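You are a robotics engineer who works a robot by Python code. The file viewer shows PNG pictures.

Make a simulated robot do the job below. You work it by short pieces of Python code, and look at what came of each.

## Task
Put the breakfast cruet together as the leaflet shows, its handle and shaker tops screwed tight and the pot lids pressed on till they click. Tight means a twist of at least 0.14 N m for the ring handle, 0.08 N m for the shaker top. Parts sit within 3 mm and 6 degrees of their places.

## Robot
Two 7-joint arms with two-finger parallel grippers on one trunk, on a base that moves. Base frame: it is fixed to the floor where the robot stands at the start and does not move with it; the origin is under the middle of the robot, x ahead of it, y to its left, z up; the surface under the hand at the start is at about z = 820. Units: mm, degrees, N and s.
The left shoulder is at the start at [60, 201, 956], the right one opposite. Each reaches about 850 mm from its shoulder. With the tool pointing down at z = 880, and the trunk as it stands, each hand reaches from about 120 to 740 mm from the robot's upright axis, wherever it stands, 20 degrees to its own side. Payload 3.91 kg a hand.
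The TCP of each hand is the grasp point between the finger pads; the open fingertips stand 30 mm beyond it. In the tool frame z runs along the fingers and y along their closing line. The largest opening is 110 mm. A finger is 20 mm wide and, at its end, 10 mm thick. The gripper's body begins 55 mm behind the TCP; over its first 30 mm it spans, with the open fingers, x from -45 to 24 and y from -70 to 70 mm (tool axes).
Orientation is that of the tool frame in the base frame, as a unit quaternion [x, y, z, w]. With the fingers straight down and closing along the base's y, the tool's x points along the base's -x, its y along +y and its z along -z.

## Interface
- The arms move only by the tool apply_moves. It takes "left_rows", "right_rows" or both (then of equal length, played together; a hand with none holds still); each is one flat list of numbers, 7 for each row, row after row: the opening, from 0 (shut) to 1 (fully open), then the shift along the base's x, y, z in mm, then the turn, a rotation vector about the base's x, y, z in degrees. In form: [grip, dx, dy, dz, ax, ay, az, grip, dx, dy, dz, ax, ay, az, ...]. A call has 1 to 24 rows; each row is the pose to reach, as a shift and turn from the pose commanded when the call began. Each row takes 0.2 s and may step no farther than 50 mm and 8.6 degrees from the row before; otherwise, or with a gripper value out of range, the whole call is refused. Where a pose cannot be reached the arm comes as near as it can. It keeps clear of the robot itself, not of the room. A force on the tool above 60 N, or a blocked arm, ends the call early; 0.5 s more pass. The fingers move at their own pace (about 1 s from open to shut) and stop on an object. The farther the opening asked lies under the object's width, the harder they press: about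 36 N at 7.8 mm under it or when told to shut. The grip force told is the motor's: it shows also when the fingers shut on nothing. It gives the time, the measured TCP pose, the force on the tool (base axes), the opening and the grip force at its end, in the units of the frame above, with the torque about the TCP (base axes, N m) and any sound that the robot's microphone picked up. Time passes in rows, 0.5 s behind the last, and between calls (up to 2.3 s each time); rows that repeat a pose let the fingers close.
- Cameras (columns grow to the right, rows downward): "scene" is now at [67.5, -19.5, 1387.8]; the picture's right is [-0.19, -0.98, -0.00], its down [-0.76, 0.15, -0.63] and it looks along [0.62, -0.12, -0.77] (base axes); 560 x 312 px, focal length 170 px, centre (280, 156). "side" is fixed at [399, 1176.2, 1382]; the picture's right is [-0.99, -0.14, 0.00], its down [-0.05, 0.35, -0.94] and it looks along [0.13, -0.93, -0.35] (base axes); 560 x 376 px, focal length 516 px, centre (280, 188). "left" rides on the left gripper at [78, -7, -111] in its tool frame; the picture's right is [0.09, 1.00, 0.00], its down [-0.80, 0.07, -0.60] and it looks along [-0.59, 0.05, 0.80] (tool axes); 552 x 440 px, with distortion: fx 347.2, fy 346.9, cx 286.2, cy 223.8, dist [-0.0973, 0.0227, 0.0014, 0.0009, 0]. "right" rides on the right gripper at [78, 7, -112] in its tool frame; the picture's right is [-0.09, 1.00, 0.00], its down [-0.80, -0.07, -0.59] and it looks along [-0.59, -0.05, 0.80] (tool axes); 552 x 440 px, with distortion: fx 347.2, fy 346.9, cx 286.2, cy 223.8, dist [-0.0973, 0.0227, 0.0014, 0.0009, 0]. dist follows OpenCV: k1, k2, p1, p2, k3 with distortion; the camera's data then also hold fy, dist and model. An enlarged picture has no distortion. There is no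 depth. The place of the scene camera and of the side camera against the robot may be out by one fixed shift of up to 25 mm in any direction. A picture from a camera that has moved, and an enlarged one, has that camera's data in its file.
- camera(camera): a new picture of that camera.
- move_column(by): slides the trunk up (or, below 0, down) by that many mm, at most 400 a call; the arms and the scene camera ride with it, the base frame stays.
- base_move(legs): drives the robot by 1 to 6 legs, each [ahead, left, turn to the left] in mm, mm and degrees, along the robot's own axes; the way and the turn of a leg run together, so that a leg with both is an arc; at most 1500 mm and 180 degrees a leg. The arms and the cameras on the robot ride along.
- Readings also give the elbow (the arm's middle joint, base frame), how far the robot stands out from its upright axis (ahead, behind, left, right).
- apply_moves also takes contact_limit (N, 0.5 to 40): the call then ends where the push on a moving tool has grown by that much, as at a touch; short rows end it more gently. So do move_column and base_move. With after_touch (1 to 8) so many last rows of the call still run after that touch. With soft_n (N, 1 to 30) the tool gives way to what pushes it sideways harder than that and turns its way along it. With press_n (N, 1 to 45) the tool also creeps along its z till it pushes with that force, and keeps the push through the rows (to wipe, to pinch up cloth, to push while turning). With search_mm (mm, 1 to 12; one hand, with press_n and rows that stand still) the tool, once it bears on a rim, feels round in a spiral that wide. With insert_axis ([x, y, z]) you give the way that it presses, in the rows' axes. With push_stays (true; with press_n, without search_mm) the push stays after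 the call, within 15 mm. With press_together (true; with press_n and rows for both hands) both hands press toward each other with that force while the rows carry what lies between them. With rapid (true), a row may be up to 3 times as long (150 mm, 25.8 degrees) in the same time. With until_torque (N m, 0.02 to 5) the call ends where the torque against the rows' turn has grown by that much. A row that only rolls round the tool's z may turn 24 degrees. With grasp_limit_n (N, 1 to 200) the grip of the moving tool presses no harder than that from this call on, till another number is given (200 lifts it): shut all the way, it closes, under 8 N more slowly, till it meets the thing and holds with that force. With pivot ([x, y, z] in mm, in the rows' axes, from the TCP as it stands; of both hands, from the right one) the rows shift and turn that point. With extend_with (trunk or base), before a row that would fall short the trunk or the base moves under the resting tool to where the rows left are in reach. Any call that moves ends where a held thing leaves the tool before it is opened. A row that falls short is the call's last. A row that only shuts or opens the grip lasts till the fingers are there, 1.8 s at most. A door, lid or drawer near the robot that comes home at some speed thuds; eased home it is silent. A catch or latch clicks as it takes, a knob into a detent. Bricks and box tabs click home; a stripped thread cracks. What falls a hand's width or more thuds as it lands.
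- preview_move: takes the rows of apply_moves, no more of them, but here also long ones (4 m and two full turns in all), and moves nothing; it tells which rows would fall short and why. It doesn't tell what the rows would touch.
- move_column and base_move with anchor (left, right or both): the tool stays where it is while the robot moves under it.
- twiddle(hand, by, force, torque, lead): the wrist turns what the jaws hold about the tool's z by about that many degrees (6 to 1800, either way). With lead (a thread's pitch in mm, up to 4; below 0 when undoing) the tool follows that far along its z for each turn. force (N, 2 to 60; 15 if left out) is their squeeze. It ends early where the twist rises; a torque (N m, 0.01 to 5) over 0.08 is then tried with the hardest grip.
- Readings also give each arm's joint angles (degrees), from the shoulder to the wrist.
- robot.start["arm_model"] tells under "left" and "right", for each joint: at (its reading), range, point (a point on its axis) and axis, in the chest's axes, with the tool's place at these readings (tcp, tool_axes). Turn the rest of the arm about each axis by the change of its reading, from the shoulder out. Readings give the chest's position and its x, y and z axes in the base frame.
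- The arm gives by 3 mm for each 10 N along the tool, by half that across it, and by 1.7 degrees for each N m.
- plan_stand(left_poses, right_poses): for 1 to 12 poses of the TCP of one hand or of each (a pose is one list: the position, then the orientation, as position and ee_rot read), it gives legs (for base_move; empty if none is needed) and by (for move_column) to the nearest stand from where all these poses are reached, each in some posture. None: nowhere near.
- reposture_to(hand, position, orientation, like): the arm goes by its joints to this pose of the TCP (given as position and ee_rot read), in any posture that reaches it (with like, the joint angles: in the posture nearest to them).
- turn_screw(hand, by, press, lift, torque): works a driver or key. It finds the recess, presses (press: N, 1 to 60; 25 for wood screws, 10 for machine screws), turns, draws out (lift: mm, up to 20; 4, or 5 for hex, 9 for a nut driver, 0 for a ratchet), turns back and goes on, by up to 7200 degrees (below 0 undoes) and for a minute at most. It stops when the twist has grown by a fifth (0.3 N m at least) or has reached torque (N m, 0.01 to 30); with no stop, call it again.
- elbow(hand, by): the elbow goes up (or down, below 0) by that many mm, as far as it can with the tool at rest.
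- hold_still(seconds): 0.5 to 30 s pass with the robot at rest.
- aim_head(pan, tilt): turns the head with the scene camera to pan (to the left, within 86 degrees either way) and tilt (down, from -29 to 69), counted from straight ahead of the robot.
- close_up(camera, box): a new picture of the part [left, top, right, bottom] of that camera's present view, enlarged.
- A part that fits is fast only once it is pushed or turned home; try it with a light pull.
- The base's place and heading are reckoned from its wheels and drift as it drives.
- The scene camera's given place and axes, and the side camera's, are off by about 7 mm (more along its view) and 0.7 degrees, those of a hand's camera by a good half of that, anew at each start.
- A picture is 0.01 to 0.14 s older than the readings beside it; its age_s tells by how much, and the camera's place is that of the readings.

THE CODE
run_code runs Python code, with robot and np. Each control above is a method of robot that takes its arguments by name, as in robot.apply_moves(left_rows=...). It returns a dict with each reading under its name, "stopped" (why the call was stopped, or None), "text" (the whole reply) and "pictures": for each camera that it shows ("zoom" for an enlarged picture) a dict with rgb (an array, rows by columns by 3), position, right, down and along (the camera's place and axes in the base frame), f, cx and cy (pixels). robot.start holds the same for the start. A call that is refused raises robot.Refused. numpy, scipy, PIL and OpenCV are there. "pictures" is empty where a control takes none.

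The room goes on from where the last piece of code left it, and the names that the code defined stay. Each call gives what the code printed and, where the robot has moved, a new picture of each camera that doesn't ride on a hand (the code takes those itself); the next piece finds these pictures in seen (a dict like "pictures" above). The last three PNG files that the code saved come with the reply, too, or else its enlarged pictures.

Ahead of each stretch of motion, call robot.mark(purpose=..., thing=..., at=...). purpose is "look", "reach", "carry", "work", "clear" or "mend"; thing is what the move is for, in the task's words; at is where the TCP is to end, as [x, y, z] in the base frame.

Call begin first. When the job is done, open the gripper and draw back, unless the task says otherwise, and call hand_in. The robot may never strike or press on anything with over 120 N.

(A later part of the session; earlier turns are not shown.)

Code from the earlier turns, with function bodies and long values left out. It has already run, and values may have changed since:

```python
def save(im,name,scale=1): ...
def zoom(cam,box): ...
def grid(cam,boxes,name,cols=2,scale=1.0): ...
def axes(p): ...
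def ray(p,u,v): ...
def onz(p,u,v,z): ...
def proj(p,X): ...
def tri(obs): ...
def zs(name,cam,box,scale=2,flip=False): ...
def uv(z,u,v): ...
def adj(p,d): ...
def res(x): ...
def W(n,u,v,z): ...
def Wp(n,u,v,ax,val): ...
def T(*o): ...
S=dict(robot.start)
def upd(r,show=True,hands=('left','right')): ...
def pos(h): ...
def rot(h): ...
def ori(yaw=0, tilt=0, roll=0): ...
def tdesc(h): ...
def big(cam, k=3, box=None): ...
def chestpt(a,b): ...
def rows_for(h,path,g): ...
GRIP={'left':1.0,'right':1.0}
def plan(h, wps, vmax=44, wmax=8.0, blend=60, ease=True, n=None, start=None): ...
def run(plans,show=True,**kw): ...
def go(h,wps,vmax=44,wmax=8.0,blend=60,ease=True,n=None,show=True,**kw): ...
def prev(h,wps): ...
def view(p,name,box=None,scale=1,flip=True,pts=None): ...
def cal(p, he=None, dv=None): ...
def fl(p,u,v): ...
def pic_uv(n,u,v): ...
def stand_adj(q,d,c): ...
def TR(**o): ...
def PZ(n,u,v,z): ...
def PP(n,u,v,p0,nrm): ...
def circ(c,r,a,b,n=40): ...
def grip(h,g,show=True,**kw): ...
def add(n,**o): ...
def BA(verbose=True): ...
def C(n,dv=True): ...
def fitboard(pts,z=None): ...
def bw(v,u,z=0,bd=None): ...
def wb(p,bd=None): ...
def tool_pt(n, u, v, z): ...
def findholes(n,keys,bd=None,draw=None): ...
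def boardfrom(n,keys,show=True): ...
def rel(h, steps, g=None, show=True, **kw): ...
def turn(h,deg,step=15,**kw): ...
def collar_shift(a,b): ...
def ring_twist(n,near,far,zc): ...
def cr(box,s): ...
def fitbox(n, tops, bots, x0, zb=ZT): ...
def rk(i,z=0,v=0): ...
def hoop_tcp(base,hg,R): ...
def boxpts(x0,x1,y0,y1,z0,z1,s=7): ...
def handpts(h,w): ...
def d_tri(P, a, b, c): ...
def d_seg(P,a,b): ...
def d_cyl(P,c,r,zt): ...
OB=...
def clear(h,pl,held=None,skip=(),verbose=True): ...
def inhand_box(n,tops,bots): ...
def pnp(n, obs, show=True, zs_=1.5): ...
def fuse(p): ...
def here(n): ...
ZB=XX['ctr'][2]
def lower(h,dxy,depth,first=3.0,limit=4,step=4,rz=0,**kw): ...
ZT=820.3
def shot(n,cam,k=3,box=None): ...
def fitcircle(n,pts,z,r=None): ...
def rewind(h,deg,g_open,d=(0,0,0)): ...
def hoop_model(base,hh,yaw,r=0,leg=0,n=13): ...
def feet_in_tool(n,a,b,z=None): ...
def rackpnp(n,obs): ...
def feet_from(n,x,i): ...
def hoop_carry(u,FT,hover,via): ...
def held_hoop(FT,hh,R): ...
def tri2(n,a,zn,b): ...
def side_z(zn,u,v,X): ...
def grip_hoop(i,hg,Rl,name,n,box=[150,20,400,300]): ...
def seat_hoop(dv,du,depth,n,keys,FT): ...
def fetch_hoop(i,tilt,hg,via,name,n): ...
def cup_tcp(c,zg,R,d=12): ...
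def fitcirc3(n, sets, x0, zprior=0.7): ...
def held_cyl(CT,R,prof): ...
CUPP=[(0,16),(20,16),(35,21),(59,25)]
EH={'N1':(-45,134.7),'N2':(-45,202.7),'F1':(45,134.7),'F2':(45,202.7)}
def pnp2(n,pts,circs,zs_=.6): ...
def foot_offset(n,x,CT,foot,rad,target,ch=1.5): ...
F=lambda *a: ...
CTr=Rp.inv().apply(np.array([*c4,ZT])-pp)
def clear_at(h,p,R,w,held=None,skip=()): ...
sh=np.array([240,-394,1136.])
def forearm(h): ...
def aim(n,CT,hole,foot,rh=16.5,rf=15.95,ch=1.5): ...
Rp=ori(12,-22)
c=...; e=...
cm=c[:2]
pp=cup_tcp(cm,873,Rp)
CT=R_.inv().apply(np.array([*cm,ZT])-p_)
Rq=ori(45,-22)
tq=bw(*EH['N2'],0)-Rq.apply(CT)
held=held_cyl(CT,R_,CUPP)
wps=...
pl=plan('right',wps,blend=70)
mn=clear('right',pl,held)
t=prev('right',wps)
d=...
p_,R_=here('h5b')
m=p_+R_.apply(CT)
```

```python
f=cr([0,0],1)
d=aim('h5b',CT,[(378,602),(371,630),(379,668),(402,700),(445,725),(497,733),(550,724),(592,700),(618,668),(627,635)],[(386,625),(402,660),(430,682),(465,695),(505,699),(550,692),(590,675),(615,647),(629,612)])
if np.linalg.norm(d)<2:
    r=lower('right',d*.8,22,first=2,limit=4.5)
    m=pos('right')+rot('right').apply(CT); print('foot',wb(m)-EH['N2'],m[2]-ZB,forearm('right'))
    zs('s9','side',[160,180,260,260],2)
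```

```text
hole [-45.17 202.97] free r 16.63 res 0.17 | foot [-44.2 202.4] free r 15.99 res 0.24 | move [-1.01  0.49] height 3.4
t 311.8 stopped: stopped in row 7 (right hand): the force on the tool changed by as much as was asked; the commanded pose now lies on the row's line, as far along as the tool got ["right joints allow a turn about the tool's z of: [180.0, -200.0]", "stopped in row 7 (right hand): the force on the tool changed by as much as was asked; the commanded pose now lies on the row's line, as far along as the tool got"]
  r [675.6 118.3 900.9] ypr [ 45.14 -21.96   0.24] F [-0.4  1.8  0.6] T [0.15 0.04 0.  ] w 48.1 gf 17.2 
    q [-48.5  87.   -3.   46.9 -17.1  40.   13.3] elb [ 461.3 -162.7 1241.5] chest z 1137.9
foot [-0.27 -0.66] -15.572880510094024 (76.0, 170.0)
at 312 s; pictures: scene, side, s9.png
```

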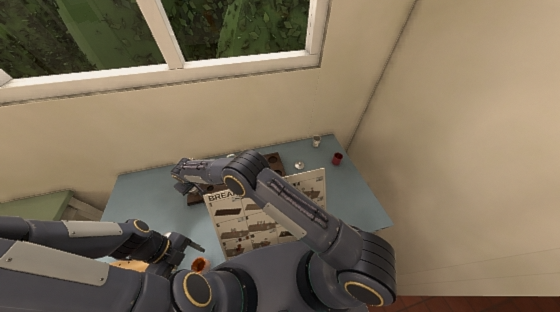

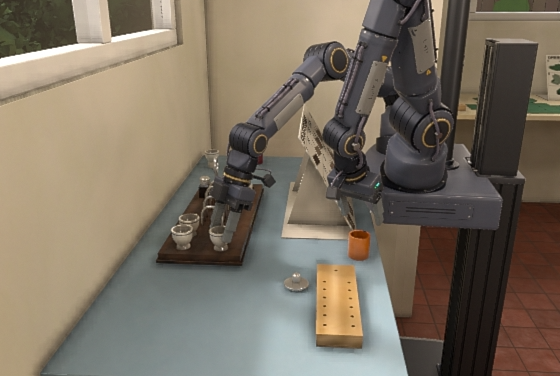

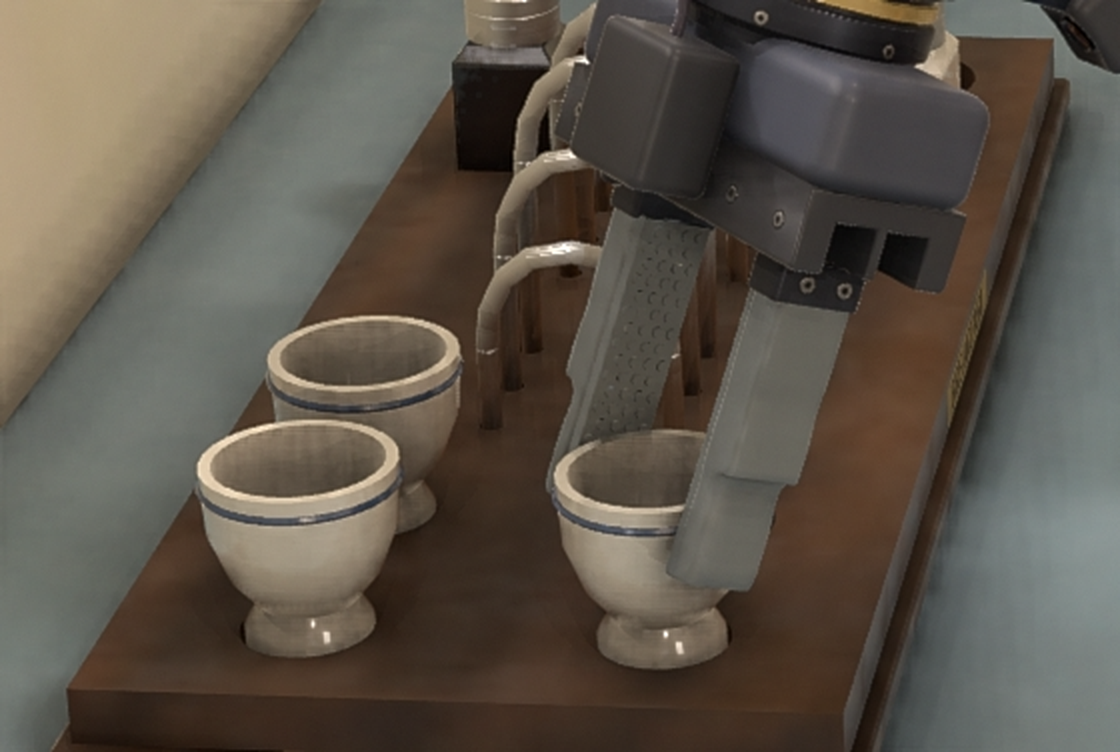

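```python
OB['cupN2']=(tuple(bw(*EH['N2'])[:2]),25,892)
cf_=np.array([880.8,-548.]); Rp=ori(10,-22); pp=cup_tcp(cf_,873,Rp)
p0=pos('right')
robot.mark(purpose='clear',thing='egg cup',at=list(p0+[0,0,90]))
grip('right',.58,show=False)
wps=[(p0+[3,0,75],None,.58),(bw(50,90,165),ori(43,-22),.6),(bw(78,-60,160),ori(34,-22),.64),(pp+[-4,40,78],ori(12,-22),.68),(pp+[0,0,55],Rp,.68)]
pl=plan('right',wps,blend=60); mn=clear('right',pl,skip=('cupN2',))
if mn>15:
    robot.mark(purpose='reach',thing='egg cup',at=list(pp))
    r=run({'right':pl})
    shot('c6','right',3)
    view(C('c6'),'a.png',None,0.6,pts=circ([*cf_,879.8],24.55,[1,0,0],[0,1,0],16))
    zs('s9','side',[150,140,280,260],2)
```

```text
right 19 rows; near: {'stem': (40.8, 7), 'ring': (27.5, 7), 'cupfar': (35.1, 18), 'cupF2': (30.2, 0), 'cupF1': (38.0, 0)}
t 317.6 stopped: None ["right joints allow a turn about the tool's z of: [220.0, -170.0]"]
  r [ 872.5 -548.6  946.1] ypr [ 10.36 -21.96  -0.37] F [-0.6  0.2  0.2] T [-0.01 -0.02  0.03] w 74.0 gf 0.1 
    q [ 14.5  58.8  -2.5  53.8 -10.2  42.1 -23.5] elb [ 518.8 -524.  1280.4] chest z 1137.0
at 318 s; pictures: scene, side, a.png, s9.png
```

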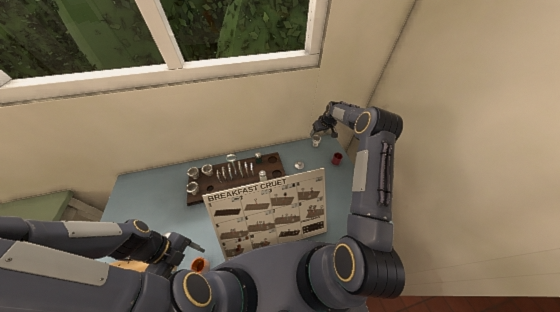

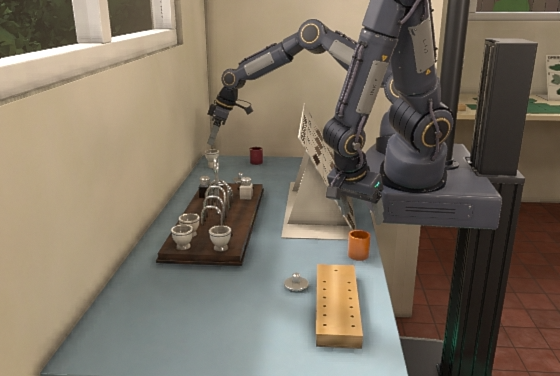

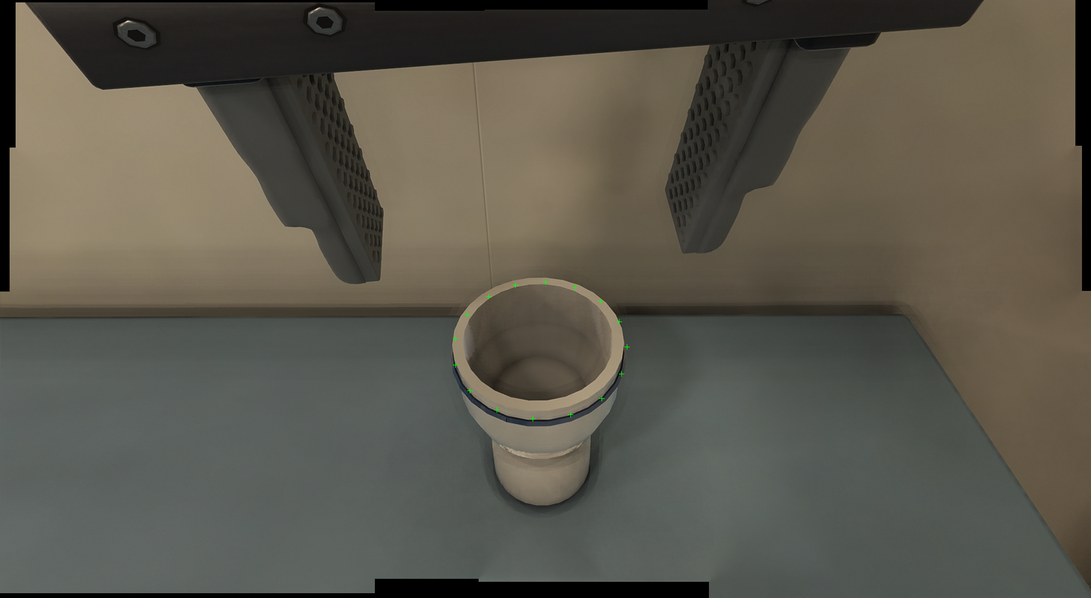

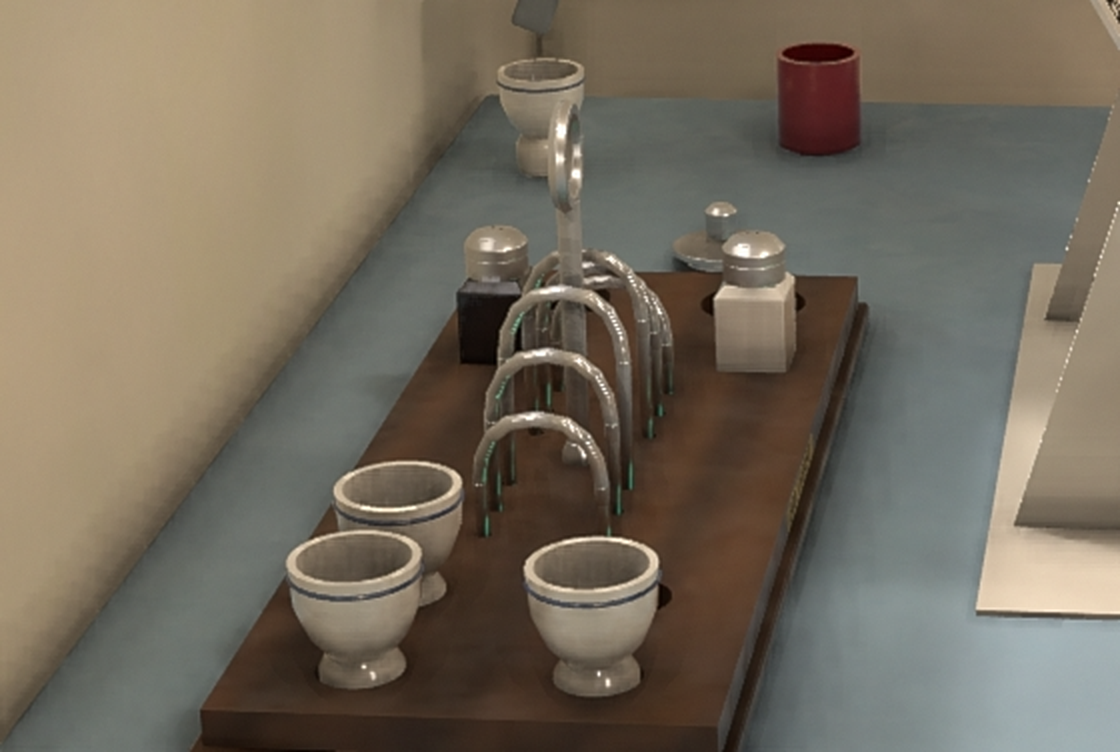

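```python
f=cr([0,0],0.6)
c,e=fitcircle('c6',F((453,345),(466,310),(497,285),(540,277),(583,287),(612,313),(624,347),(611,383),(580,406),(540,413),(498,405),(467,382)),879.8); print(c,e)
cf_=c[:2]; pp=cup_tcp(cf_,873,Rp)
robot.mark(purpose='reach',thing='egg cup',at=list(pp))
r=go('right',[(pp,Rp,.62)],vmax=30,show=False)
r=grip('right',0,grasp_limit_n=20)
shot('g6','right',3)
p_,R_=here('g6'); CT=R_.inv().apply(np.array([*cf_,ZT])-p_); print('CT',CT); CT[1]=0
OB.pop('cupfar')
Rq=ori(78,-22); tq=bw(*EH['N1'],0)-Rq.apply(CT)
held=held_cyl(CT,R_,CUPP)
wps=[(p_+[-6,10,90],ori(13,-22),None),(bw(80,-135,174),ori(36,-22),None),(bw(72,45,185),ori(56,-22),None),(tq+[14,4,115],Rq,None),(tq+[0,0,60],Rq,None),(tq+[0,0,7],Rq,None)]
pl=plan('right',wps,blend=70); mn=clear('right',pl,held); t=prev('right',wps); print(t[:200])
if mn>15 and t.startswith('every') and 45<S['right_width']<49:
    robot.mark(purpose='carry',thing='egg cup',at=list(tq+[0,0,-14]))
    r=run({'right':pl}); print(forearm('right'))
    shot('h6','right',4,[170,60,400,260])
    p_,R_=here('h6'); m=p_+R_.apply(CT); print(wb(m)-EH['N1'],m[2]-ZB)
    view(C('h6'),'a.png',None,1,pts=np.vstack([circ(m+[0,0,1.5],15.95,[1,0,0],[0,1,0],12)]+[circ(bw(*EH[k]),16.5,[1,0,0],[0,1,0],12) for k in EH]))
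    zs('s9','side',[160,180,260,260],2)
```

```text
[ 882.6  -547.36   24.66] 0.770338987503866
t 320.3 stopped: None ["right joints allow a turn about the tool's z of: [220.0, -160.0]"]
  r [ 877.4 -549.7  889.2] ypr [ 10.16 -21.99   0.01] F [0.5 0.  2.5] T [ 0.    0.   -0.01] w 44.9 gf 17.0 
    q [ 16.8  65.6  -1.8  50.4  -9.8  38.9 -24.9] elb [ 533.7 -528.8 1239.3] chest z 1137.1
CT [20.33  1.45 65.41]
right 20 rows; near: {'ring': (30.4, 19), 'blackP': (41.9, 9), 'cupF1': (29.6, 19), 'cupN2': (22.0, 19), 'wall': (41.3, 12), 'b+3': (29.7, 19)}
every row is in reach
at 320 s; pictures: scene, side, 991_zoom.png, 992_zoom.png, 993_zoom.png
```

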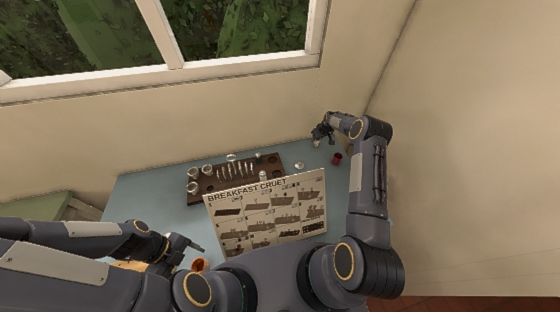

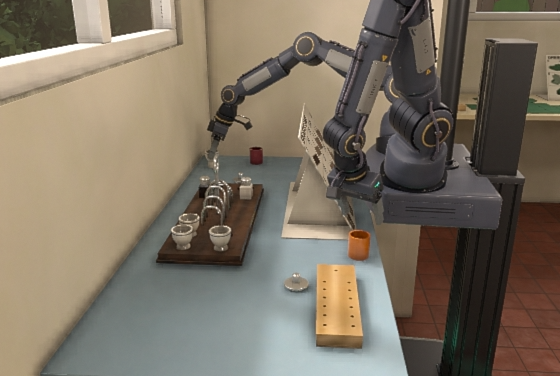

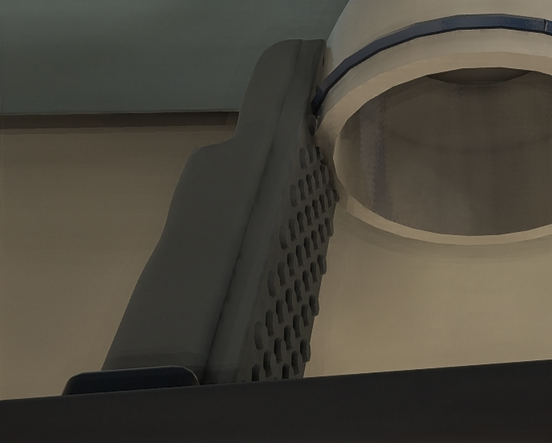

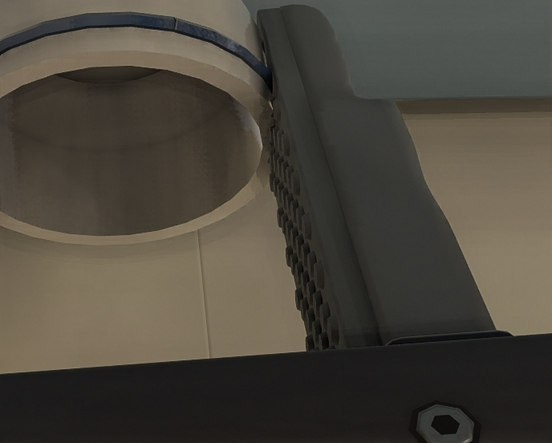

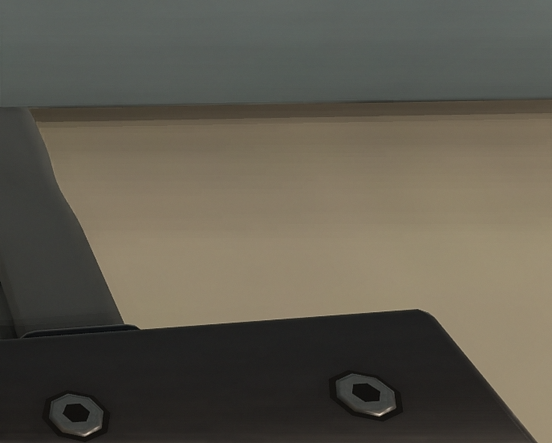

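```python
p_,R_=here('g6'); m=p_+R_.apply(CT)
view(C('g6'),'a.png',[500,100,1300,800],1.2,pts=np.vstack([circ(m+[0,0,59.5],24.55,[1,0,0],[0,1,0],12),circ(m+[0,0,1.5],15.95,[1,0,0],[0,1,0],12)]))
view(C('g4'),'b.png',[500,100,1300,800],1.2)
```

```text
at 320 s; pictures: a.png, b.png
```

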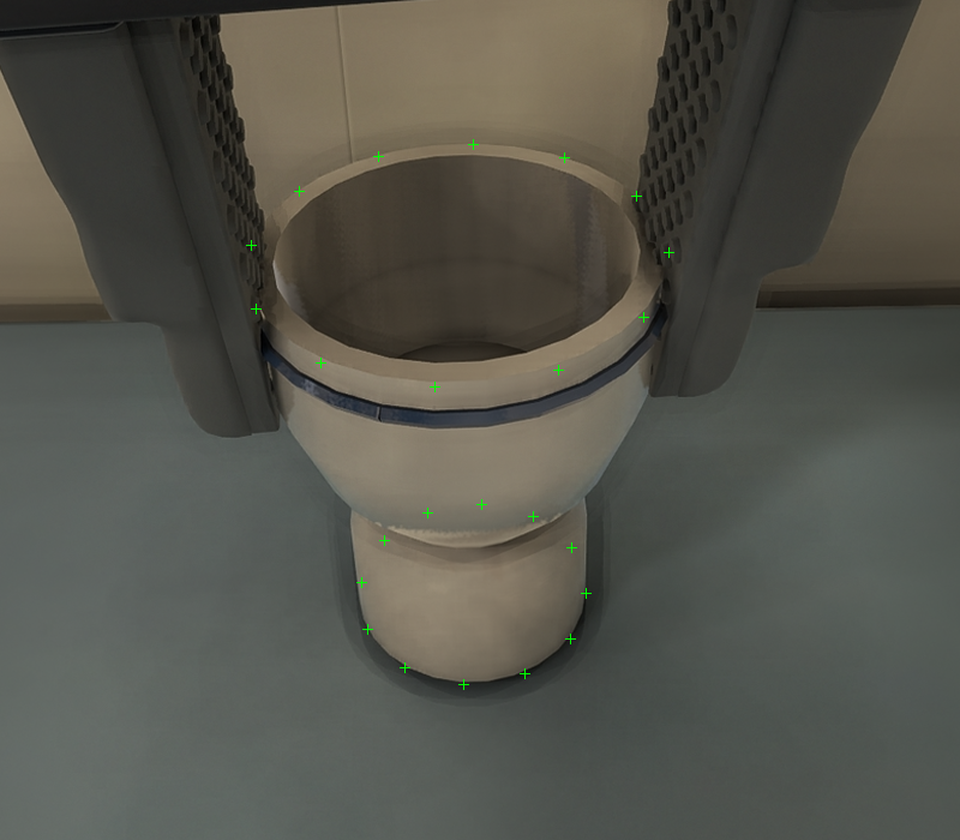

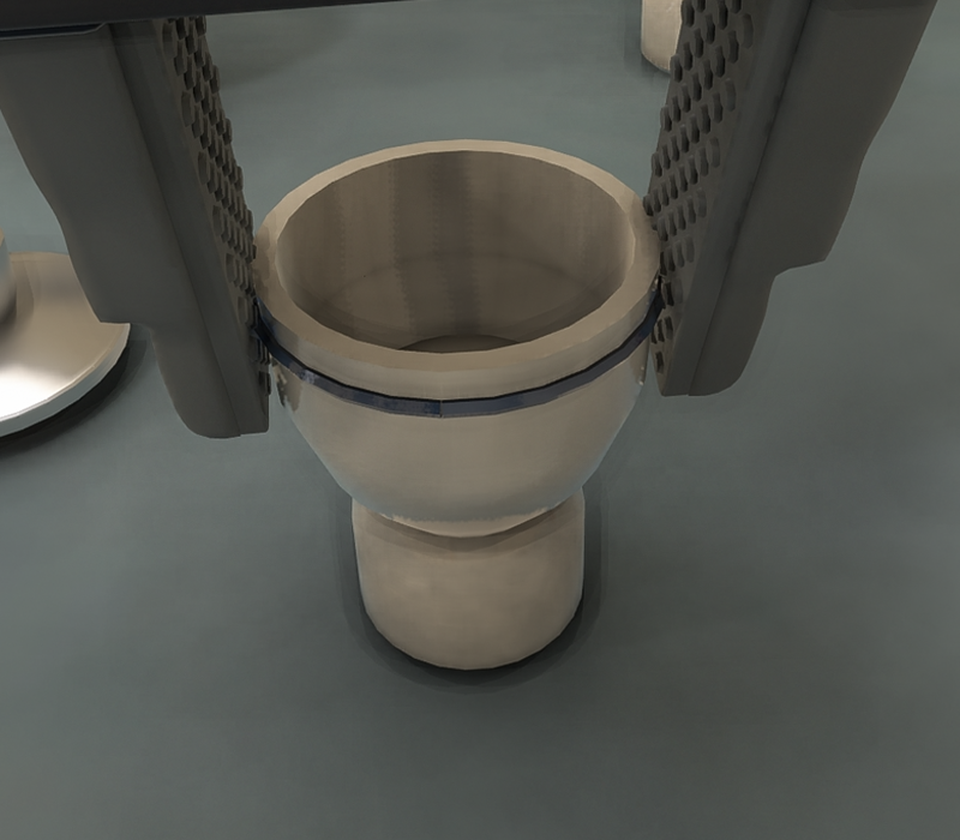

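```python
robot.mark(purpose='carry',thing='egg cup',at=list(tq+[0,0,-14]))
r=run({'right':pl}); print(forearm('right'))
shot('h6','right',4,[170,60,400,260])
p_,R_=here('h6'); m=p_+R_.apply(CT); print(wb(m)-EH['N1'],m[2]-ZB)
view(C('h6'),'a.png',None,1,pts=np.vstack([circ(m+[0,0,1.5],15.95,[1,0,0],[0,1,0],12)]+[circ(bw(*EH[k]),16.5,[1,0,0],[0,1,0],12) for k in EH]))
zs('s9','side',[160,180,260,260],2)
```

```text
t 325.4 stopped: None ["right joints allow a turn about the tool's z of: [240.0, -160.0]"]
  r [683.1  50.8 923.2] ypr [ 78.01 -22.12   0.03] F [ 0.3 -0.3 -0.7] T [-0.03  0.06 -0.03] w 44.9 gf 17.0 
    q [-33.2  77.3  10.9  59.5 -18.5  40.1 -29.8] elb [ 514.8 -251.5 1266.1] chest z 1136.9
(122.0, 173.0)
[-0.93  1.09] 7.819970771872249
at 325 s; pictures: scene, side, a.png, s9.png
```

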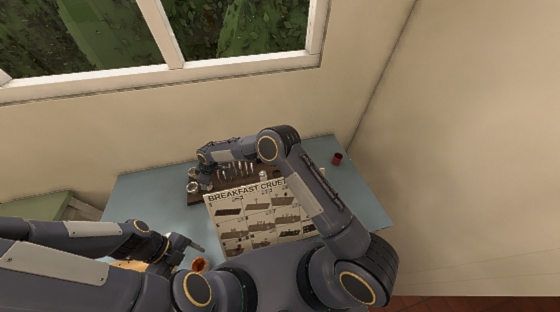

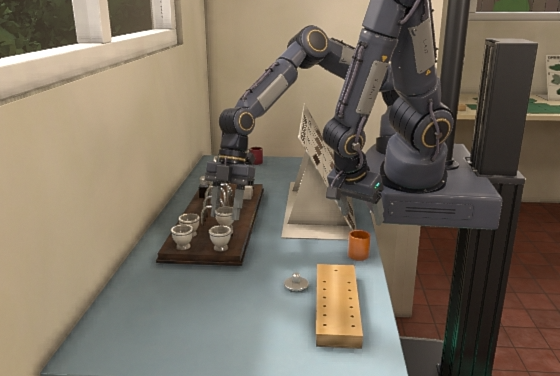

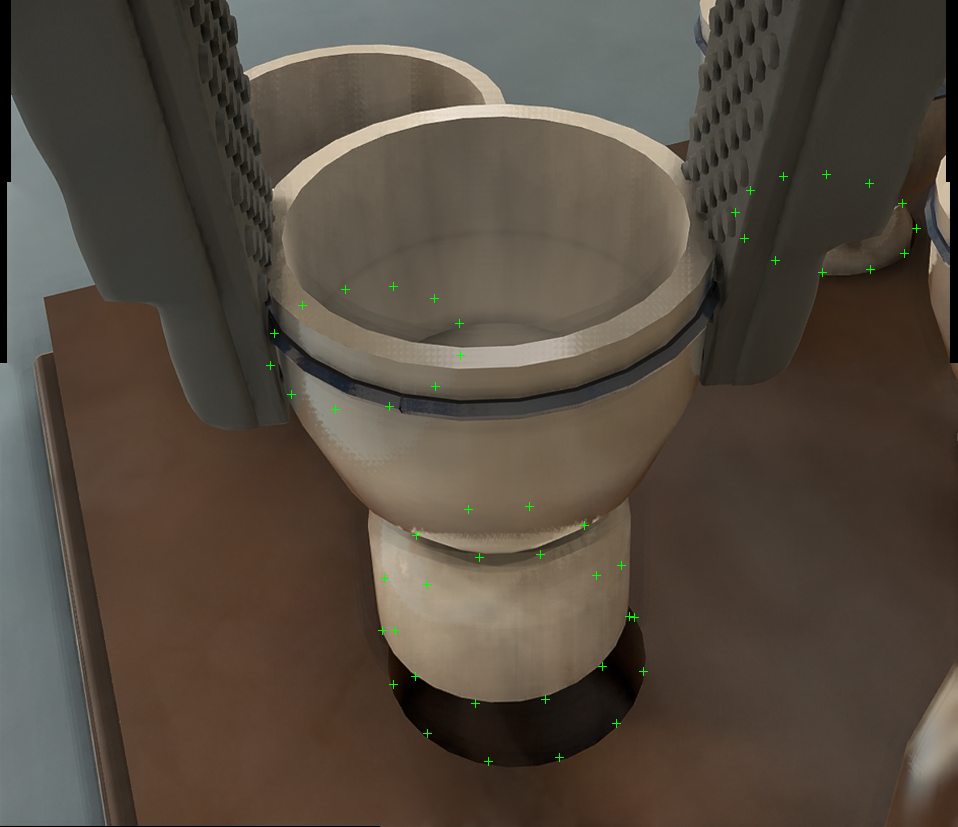

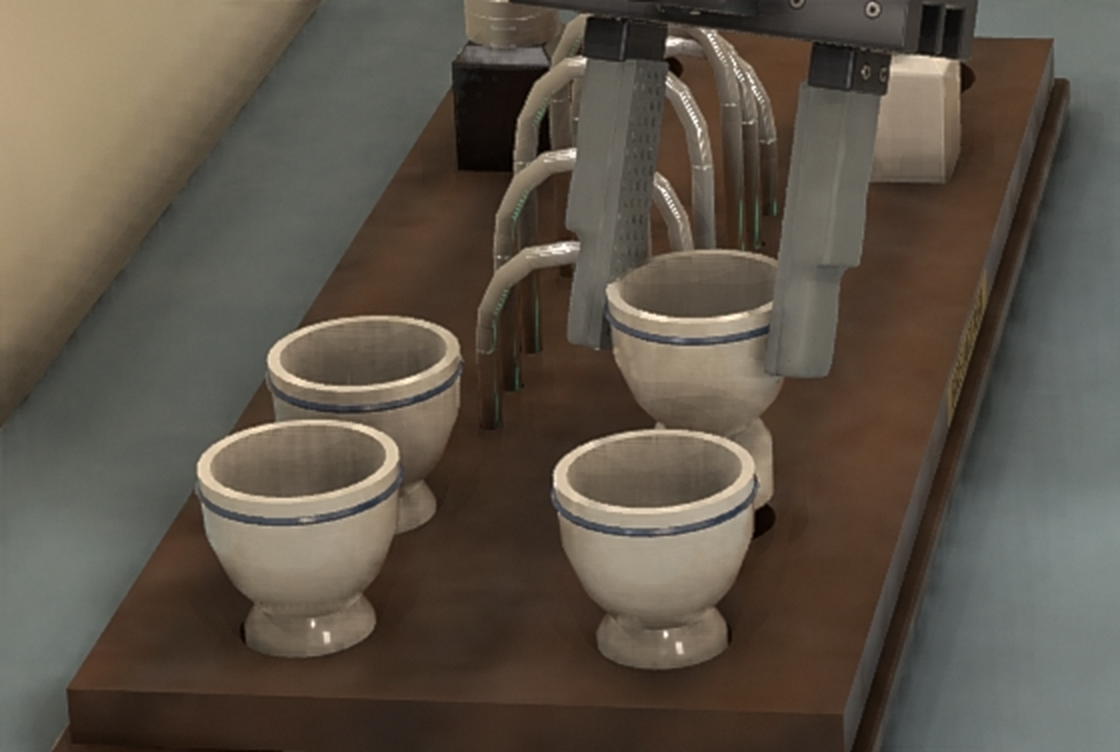

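```python
f=cr([0,0],1)
d=aim('h6',CT,[(388,660),(394,695),(415,728),(455,755),(510,767),(565,758),(610,732),(636,698),(645,660),(638,622)],[(383,625),(398,661),(425,684),(462,698),(500,702),(545,696),(585,679),(613,650),(627,615)])
if np.linalg.norm(d)<2.6:
    r=lower('right',d*.9,26,limit=4.5)
    m=pos('right')+rot('right').apply(CT); print('foot',wb(m)-EH['N1'],m[2]-ZB,forearm('right'))
    zs('s9','side',[160,180,260,260],2)
```

```text
hole [-45.21 134.27] free r 16.73 res 0.33 | foot [-45.94 136.07] free r 15.81 res 0.30 | move [ 0.86 -1.74] height 7.8
t 327.7 stopped: stopped in row 8 (right hand): the force on the tool changed by as much as was asked; the commanded pose now lies on the row's line, as far along as the tool got ["right joints allow a turn about the tool's z of: [240.0, -160.0]", "stopped in row 8 (right hand): the force on the tool changed by as much as was asked; the commanded pose now lies on the row's line, as far along as the tool got"]
  r [684.   49.5 900.5] ypr [ 78.01 -22.12   0.03] F [-0.1 -0.4  0.6] T [-0.02 -0.02 -0.02] w 44.9 gf 17.5 
    q [-32.4  79.7  10.6  58.9 -18.8  38.3 -30.4] elb [ 520.2 -244.2 1255. ] chest z 1136.9
foot [ 0.1  -0.92] -14.640611611292456 (111.0, 162.0)
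at 328 s; pictures: scene, side, s9.png
```

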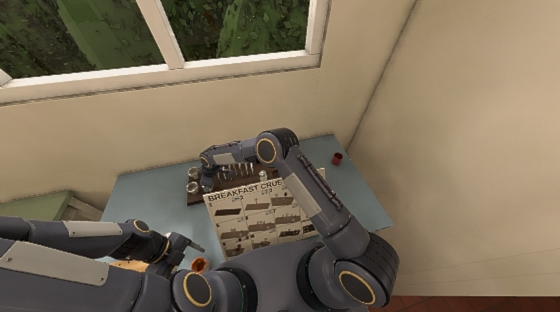

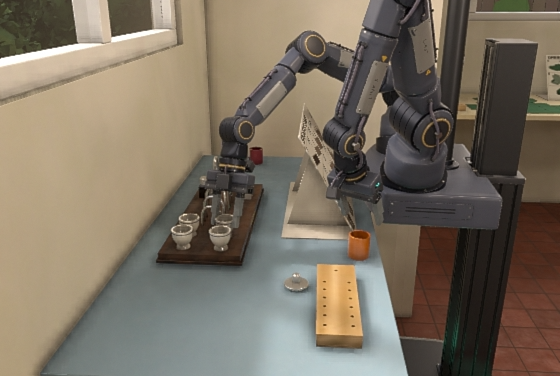

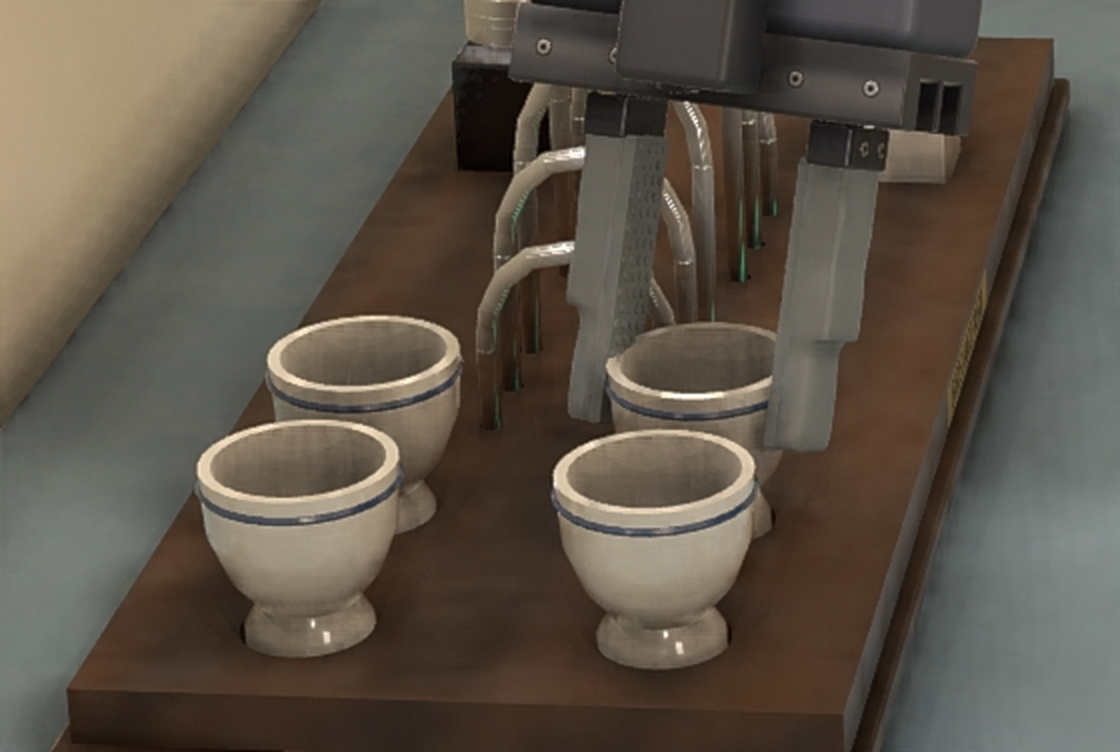

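```python
OB['cupN1']=(tuple(bw(*EH['N1'])[:2]),25,892)
red=np.array([735.1,-618.5]); Rp=ori(60,-22); pp=cup_tcp(red,865,Rp)
PH={'N':np.array([-48.3,-198.6]),'F':np.array([48.3,-198.6])}
for yaw in(40,50,60,70):
    R=ori(yaw,-22); clear_at('right',cup_tcp(bw(*PH['N'])[:2],865+12.6,R),R,.58)
p0=pos('right')
wps=[(p0+[0,0,85],None,.56),(bw(-55,70,215),ori(74,-22),.6),(bw(-55,-70,222),ori(70,-22),.64),(pp+[-5,60,85],ori(61,-22),.7),(pp+[0,0,60],Rp,.7)]
g0=GRIP['right']; GRIP['right']=.56
pl=plan('right',wps,blend=70); mn=clear('right',pl,skip=('cupN1',)); t=prev('right',wps); print(t[:100]); GRIP['right']=g0
if mn>14 and t.startswith('every'):
    robot.mark(purpose='clear',thing='egg cup',at=list(p0+[0,0,90]))
    grip('right',.56,show=False)
    robot.mark(purpose='reach',thing='red pot',at=list(pp))
    r=run({'right':pl})
    shot('r1','right',3)
    view(C('r1'),'a.png',None,0.6,pts=circ([*red,876.3],25,[1,0,0],[0,1,0],16))
    zs('s9','side',[150,140,280,260],2)
    z_=big('scene',6,[200,160,335,270]); save(z_['rgb'],'b.png',1.5)
```

```text
right 2 rows; near: {'white': (14.6, 0)}
right 2 rows; near: {'white': (18.9, 0)}
right 2 rows; near: {'white': (25.1, 0)}
right 2 rows; near: {'white': (32.4, 0)}
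right 20 rows; near: {'ring': (23.5, 5), 'red': (35.5, 19), 'cupF1': (20.7, 0), 'cupN2': (27.8, 0), 'b+1': (41.3, 0), 'b+2': (36.2, 0), 'b+3': (22.6, 0)}
every row is in reach
t 333.5 stopped: None ["right joints allow a turn about the tool's z of: [290.0, -100.0]"]
  r [ 731.9 -625.8  941.9] ypr [ 59.85 -21.85   0.06] F [ 0.8  0.  -0.4] T [0.02 0.   0.  ] w 77.7 gf 0.0 
    q [ 39.4  48.2  14.5  67.3  -7.4  55.7 -88.7] elb [ 433.8 -623.8 1295. ] chest z 1137.2
at 334 s; pictures: scene, side, a.png, s9.png, b.png
```

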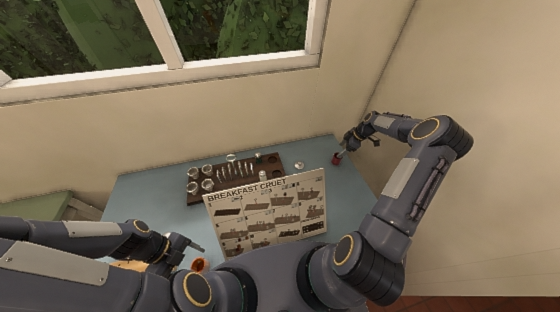

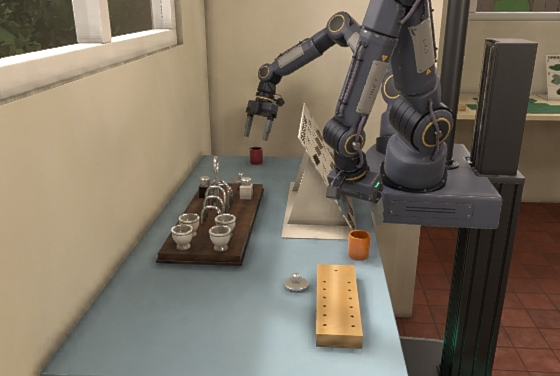

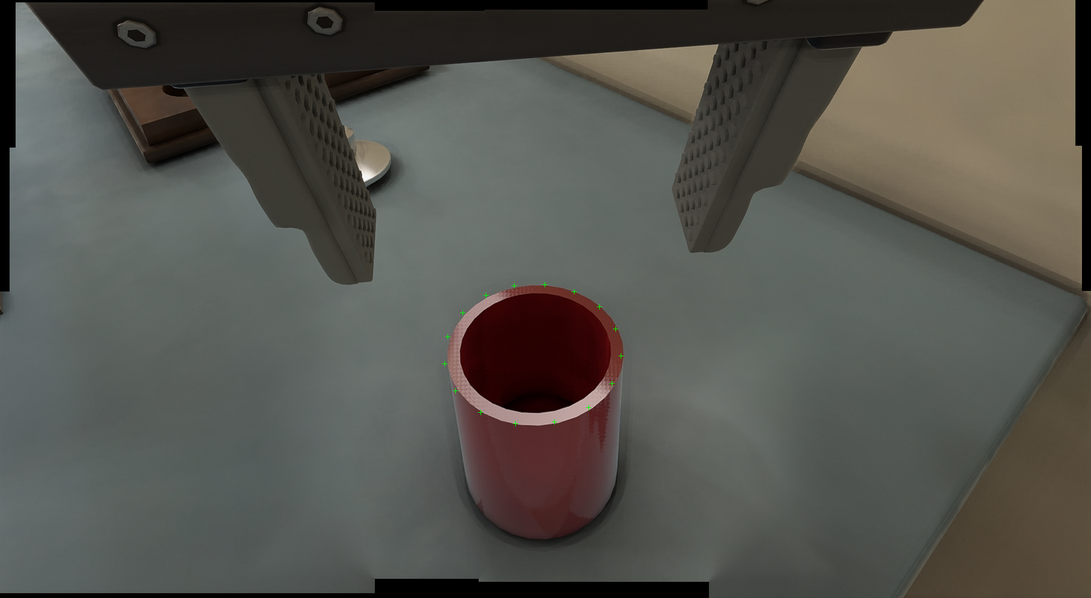

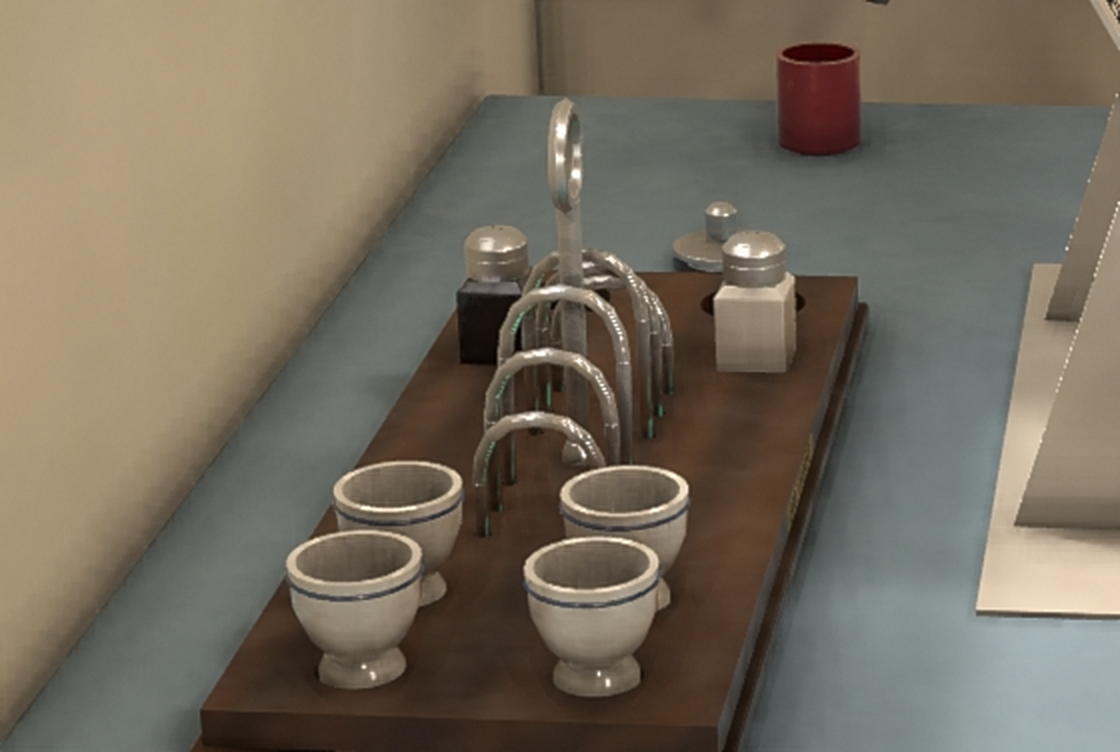

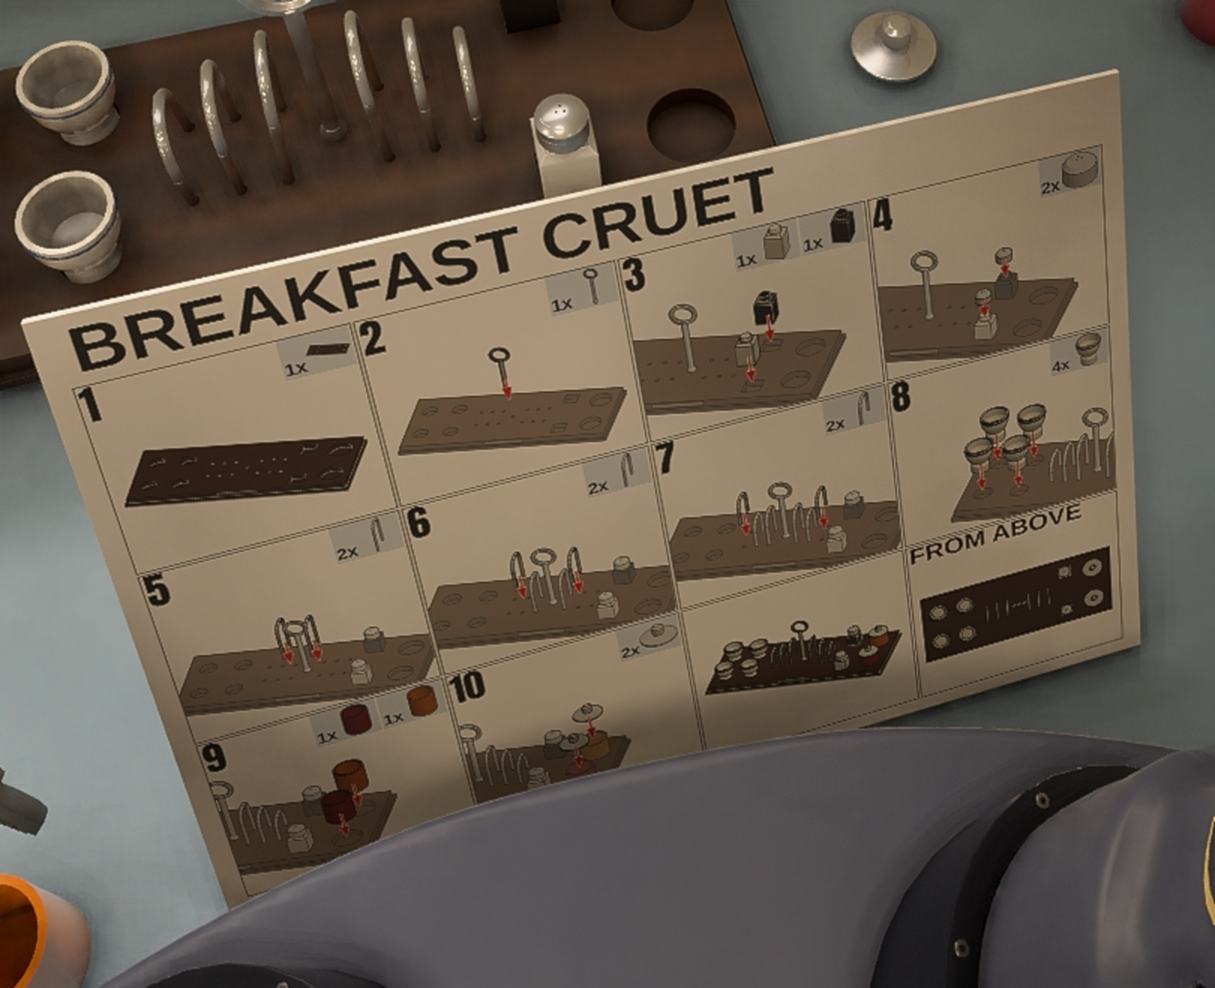

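```python
f=cr([0,0],0.6)
c,e=fitcircle('r1',F((448,355),(462,317),(495,293),(538,285),(582,295),(611,321),(623,355),(611,393),(578,418),(537,426),(494,417),(461,391)),876.3); print(c,e)
red=c[:2]
c,e=fitcircle('org1',F((399,372),(411,335),(445,309),(490,298),(537,307),(570,335),(583,372),(572,411),(538,437),(493,445),(447,436),(412,410)),876.3); print(c,e)
org=c[:2]
pp=cup_tcp(red,865,Rp)
robot.mark(purpose='reach',thing='red pot',at=list(pp))
r=go('right',[(pp,Rp,.64)],vmax=30,show=False)
r=grip('right',0,grasp_limit_n=20)
shot('g7','right',3)
p_,R_=here('g7'); CT=R_.inv().apply(np.array([*red,ZT])-p_); print('CT',CT); CT[1]=0
OB.pop('red')
POTP=[(0,25),(28,25),(56,25)]
Rq=ori(60,-22); tq=bw(*PH['N'],0)-Rq.apply(CT)
held=held_cyl(CT,R_,POTP)
wps=[(p_+[-3,20,70],Rq,None),(tq+[0,-50,50],Rq,None),(tq+[0,0,32],Rq,None),(tq+[0,0,8],Rq,None)]
pl=plan('right',wps,blend=50); mn=clear('right',pl,held); t=prev('right',wps); print(t[:200])
if mn>15 and t.startswith('every') and 44<S['right_width']<51:
    robot.mark(purpose='carry',thing='red pot',at=list(tq+[0,0,-14]))
    r=run({'right':pl}); print(forearm('right'))
    shot('h7','right',4,[170,60,400,280])
    p_,R_=here('h7'); m=p_+R_.apply(CT); print(wb(m)-PH['N'],m[2]-ZB)
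    view(C('h7'),'a.png',None,1,pts=np.vstack([circ(m+[0,0,1.5],25,[1,0,0],[0,1,0],12),circ(m+[0,0,56],25,[1,0,0],[0,1,0],12)]+[circ(bw(*PH[k]),25.5,[1,0,0],[0,1,0],12) for k in PH]))
    zs('s9','side',[190,140,290,220],2)
```

```text
[ 735.52 -619.5    24.85] 0.6168381848932185
[363.94  69.86  24.89] 0.5969220972734064
t 336.4 stopped: None ["right joints allow a turn about the tool's z of: [300.0, -100.0]"]
  r [ 731.5 -624.8  880.5] ypr [ 60.01 -22.01   0.07] F [-0.2 -0.2  0. ] T [-0.02 -0.01  0.02] w 48.8 gf 17.4 
    q [ 40.9  55.   14.1  66.   -8.   50.5 -90.9] elb [ 449.3 -629.1 1254.7] chest z 1137.2
CT [16.53 -0.53 58.17]
right 11 rows; near: {'white': (27.0, 10)}
every row is in reach
t 339.6 stopped: None ["right joints allow a turn about the tool's z of: [280.0, -160.0]"]
  r [ 701.5 -280.8  914.7] ypr [ 59.89 -21.92   0.15] F [ 0.4  0.6 -0.5] T [-0.01  0.01  0.  ] w 48.8 gf 17.3 
    q [ -1.   49.8   4.6  98.1 -13.4  22.  -46.1] elb [ 494.9 -465.6 1341.4] chest z 1137.1
(112.0, 232.0)
[-0.08  0.24] 7.877072195251571
at 340 s; pictures: scene, side, a.png, s9.png
```

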